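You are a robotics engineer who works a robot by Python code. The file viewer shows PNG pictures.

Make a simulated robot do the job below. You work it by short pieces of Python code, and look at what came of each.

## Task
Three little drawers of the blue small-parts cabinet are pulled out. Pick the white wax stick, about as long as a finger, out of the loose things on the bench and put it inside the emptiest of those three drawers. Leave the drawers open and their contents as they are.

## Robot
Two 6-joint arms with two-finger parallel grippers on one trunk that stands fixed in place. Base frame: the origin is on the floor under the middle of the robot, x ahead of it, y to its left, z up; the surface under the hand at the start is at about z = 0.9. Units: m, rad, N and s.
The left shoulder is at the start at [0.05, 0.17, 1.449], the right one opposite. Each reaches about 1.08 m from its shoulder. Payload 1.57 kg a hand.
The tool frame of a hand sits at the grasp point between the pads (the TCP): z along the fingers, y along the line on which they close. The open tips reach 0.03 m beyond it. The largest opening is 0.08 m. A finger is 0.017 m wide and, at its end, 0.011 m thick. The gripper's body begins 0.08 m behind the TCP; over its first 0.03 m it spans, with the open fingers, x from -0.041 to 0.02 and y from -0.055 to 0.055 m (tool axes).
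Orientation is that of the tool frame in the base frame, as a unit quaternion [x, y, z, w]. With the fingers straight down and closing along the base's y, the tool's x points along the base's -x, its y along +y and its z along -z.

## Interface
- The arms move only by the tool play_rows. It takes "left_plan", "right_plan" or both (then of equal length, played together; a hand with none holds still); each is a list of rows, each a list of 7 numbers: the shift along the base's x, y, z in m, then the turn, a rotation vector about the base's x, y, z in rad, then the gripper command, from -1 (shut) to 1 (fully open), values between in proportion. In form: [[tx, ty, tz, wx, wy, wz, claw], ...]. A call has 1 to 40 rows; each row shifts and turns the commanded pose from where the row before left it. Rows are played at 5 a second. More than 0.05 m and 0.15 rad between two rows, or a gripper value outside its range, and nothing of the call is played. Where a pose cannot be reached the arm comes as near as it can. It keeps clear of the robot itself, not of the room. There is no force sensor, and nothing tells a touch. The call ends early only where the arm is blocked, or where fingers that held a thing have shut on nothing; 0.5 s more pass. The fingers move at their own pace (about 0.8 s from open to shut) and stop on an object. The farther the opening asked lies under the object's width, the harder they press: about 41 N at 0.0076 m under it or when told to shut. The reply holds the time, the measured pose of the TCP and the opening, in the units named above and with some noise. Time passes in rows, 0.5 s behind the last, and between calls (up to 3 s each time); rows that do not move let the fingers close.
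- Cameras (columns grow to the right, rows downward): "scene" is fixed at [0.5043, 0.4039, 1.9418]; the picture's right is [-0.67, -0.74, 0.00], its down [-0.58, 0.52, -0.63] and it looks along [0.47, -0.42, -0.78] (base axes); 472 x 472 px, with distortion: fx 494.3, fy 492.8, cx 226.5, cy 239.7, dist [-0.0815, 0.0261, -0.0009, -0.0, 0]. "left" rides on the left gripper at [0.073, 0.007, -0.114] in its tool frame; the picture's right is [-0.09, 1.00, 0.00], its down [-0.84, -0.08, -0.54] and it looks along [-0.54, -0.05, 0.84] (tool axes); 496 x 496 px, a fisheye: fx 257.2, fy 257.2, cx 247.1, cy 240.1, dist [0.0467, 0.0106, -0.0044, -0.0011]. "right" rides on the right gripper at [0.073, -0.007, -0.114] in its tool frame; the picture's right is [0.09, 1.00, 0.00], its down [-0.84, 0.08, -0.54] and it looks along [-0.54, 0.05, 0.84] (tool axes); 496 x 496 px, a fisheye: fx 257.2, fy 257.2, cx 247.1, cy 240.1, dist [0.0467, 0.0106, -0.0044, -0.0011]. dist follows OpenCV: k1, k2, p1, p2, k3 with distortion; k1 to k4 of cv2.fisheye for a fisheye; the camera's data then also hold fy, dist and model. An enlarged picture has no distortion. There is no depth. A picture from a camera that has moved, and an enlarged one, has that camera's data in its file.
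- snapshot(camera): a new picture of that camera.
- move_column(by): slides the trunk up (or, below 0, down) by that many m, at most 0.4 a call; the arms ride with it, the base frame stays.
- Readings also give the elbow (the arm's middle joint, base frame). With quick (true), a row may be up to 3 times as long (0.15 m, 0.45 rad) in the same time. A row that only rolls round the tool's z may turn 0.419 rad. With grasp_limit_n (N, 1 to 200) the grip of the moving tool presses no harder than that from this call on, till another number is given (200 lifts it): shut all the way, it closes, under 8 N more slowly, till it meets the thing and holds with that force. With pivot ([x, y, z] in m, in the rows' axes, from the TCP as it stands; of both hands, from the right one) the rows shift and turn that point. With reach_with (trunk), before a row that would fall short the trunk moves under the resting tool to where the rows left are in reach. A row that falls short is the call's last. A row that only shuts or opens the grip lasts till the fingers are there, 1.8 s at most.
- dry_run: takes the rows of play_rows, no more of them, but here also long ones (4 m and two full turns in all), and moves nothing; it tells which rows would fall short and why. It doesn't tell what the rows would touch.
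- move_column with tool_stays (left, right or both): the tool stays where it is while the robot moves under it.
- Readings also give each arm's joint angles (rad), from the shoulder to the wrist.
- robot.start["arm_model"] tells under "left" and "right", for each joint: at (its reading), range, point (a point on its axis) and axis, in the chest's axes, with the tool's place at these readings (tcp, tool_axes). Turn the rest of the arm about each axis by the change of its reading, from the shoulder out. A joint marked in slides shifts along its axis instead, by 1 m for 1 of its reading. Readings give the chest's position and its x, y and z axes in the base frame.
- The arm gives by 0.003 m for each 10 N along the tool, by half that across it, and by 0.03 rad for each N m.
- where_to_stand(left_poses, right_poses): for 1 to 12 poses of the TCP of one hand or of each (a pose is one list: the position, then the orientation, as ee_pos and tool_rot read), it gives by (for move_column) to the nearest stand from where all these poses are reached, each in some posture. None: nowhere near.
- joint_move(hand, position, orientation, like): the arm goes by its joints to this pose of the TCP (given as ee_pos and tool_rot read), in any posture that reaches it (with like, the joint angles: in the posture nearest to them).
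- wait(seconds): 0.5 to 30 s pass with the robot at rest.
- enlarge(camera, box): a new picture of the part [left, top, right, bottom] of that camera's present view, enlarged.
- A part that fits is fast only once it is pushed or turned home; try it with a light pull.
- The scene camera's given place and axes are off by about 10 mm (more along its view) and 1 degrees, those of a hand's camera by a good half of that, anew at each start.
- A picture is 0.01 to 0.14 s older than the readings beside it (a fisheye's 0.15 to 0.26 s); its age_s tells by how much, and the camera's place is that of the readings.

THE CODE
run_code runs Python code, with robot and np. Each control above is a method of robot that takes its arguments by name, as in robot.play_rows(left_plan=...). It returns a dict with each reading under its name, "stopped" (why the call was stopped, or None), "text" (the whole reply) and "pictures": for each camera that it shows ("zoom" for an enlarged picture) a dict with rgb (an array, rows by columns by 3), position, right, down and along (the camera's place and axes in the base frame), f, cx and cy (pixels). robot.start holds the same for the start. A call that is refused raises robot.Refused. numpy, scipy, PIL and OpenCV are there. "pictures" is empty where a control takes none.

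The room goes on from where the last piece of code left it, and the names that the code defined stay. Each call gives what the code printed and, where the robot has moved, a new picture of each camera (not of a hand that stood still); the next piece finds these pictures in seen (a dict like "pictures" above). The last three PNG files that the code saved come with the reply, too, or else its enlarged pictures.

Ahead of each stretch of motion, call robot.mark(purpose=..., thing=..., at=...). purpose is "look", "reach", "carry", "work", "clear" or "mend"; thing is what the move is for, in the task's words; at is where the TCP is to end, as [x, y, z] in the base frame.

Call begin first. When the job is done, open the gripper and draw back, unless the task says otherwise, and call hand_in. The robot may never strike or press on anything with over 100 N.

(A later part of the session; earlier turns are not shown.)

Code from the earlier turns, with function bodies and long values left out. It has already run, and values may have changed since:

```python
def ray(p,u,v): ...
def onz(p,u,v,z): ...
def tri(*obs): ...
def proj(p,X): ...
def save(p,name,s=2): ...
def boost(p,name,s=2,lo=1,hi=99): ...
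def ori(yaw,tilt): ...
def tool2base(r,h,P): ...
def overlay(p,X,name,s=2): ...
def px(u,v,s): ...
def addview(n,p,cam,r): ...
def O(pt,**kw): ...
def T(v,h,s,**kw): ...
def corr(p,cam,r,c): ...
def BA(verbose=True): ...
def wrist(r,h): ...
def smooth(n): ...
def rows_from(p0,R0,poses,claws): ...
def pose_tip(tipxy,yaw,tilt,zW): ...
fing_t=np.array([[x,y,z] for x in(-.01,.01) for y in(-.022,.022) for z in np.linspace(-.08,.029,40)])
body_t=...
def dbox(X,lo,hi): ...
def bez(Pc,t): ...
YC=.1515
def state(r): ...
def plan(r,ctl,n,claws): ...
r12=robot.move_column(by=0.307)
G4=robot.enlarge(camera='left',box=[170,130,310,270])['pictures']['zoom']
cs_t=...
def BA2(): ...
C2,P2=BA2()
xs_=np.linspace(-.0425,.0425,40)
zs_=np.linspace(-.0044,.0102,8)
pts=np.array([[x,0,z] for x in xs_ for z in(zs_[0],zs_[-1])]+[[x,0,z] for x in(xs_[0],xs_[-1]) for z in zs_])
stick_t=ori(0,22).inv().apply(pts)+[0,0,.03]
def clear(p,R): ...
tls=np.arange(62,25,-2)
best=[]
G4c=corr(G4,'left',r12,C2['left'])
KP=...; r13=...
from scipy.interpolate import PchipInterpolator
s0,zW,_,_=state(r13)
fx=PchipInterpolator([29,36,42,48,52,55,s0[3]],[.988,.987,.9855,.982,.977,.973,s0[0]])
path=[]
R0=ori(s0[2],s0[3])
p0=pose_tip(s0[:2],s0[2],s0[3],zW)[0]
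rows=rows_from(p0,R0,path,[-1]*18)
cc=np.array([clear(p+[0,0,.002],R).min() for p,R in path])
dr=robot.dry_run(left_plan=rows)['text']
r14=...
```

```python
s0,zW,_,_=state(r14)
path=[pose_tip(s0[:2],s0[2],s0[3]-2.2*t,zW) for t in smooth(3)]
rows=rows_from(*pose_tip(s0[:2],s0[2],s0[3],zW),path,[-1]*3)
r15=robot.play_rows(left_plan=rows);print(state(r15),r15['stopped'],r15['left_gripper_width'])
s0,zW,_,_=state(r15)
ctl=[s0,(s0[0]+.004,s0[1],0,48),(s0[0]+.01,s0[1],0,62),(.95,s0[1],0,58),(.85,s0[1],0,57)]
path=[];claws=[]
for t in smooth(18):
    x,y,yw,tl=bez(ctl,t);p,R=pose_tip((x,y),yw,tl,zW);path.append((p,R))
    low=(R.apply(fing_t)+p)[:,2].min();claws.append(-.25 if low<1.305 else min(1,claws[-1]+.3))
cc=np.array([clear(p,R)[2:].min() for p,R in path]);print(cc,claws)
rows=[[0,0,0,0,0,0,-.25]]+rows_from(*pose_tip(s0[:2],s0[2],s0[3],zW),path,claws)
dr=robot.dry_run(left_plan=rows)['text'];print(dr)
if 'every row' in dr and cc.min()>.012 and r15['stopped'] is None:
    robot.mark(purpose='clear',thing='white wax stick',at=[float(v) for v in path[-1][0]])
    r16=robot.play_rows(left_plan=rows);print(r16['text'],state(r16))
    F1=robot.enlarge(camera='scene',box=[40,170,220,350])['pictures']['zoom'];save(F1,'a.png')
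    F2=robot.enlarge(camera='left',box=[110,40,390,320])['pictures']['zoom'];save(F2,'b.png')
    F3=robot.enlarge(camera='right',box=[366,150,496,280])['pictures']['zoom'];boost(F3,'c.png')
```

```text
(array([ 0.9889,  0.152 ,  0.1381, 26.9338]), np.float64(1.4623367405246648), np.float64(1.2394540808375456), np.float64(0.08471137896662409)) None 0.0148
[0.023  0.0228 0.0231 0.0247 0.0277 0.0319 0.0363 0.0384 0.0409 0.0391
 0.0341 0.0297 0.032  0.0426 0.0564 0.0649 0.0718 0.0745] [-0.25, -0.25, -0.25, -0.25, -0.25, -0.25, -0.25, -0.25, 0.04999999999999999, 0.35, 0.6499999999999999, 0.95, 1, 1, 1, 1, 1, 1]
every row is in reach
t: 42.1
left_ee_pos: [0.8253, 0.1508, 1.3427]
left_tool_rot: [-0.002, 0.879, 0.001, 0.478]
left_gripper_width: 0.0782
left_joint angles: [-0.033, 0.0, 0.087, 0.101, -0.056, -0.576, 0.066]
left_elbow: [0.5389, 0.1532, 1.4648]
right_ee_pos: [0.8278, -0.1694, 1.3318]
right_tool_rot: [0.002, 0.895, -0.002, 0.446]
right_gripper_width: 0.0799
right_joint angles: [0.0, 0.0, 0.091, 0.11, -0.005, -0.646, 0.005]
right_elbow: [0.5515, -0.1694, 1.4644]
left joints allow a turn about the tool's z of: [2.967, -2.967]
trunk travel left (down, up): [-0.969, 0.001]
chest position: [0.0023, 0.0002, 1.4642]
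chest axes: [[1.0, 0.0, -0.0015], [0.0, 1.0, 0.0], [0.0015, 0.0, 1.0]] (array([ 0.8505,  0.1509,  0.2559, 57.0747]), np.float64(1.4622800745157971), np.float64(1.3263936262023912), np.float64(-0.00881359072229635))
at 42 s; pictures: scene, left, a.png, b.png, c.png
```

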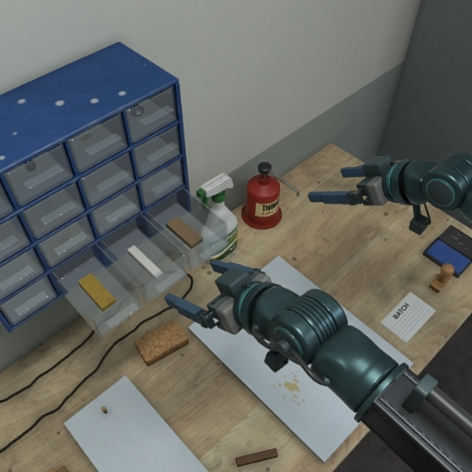

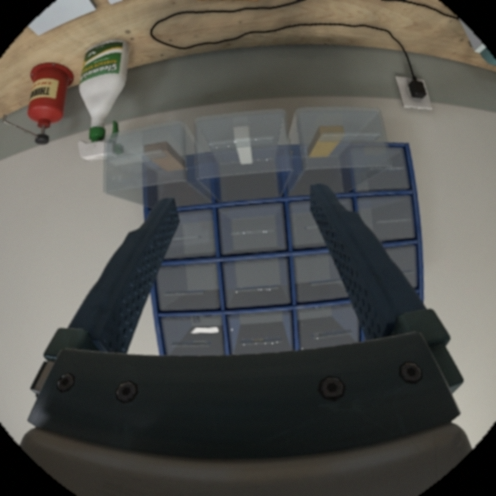

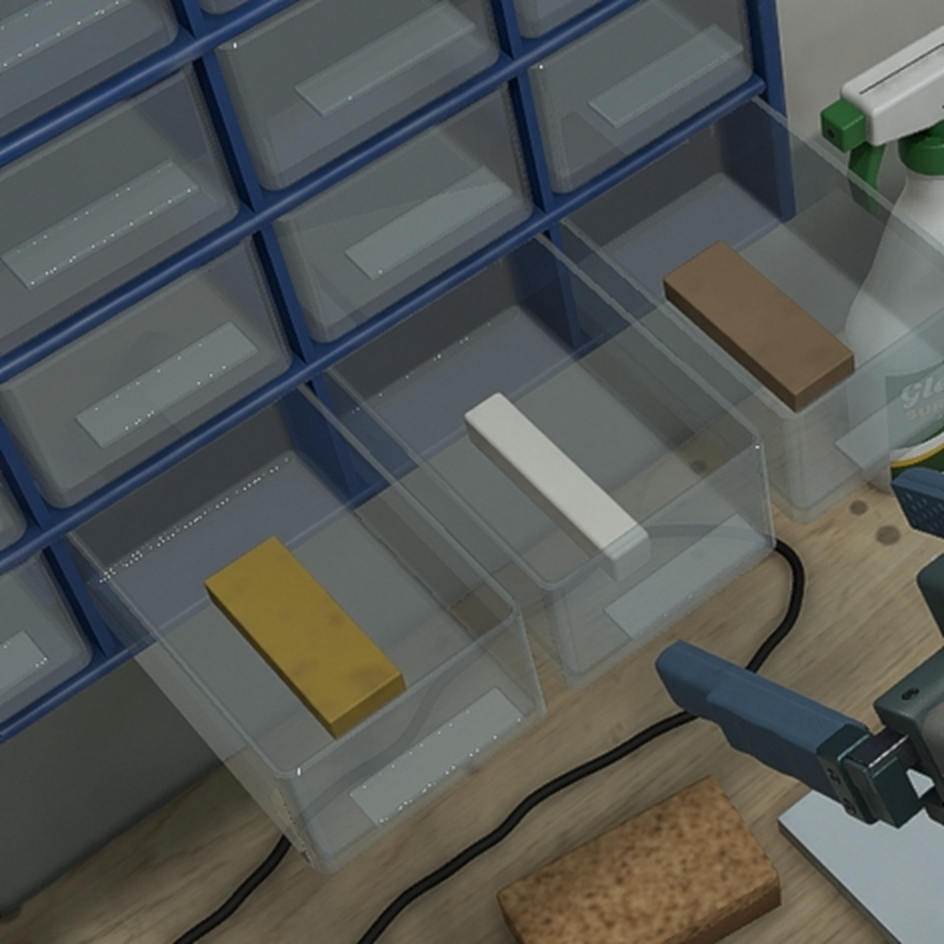

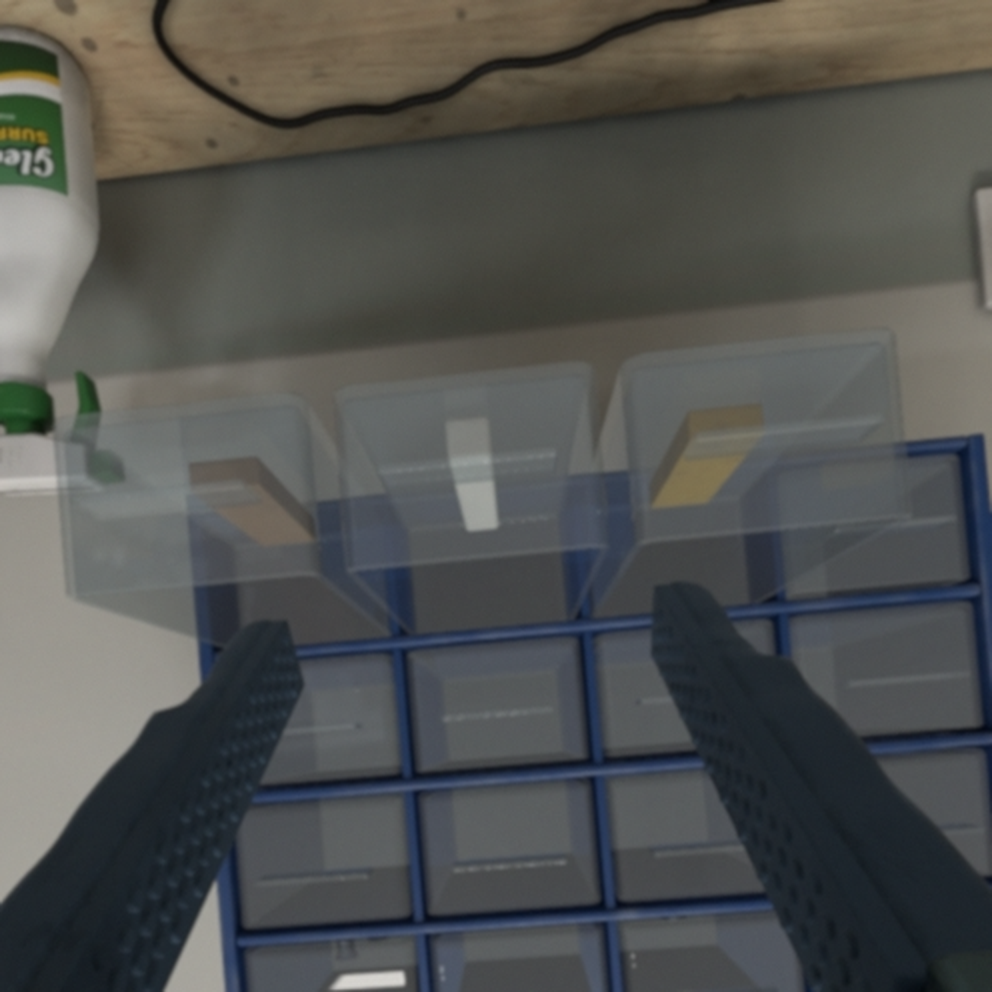

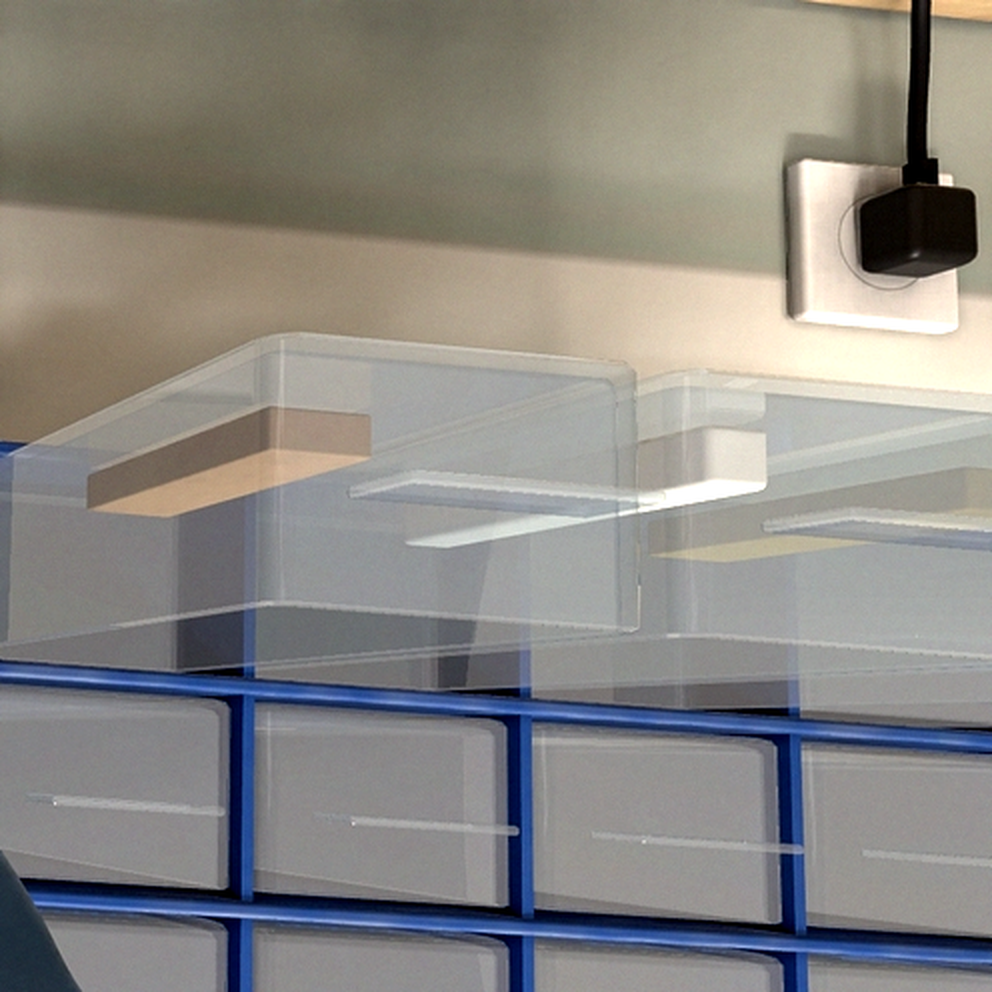

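Request:
hand_in()

```text
Handed in.
```

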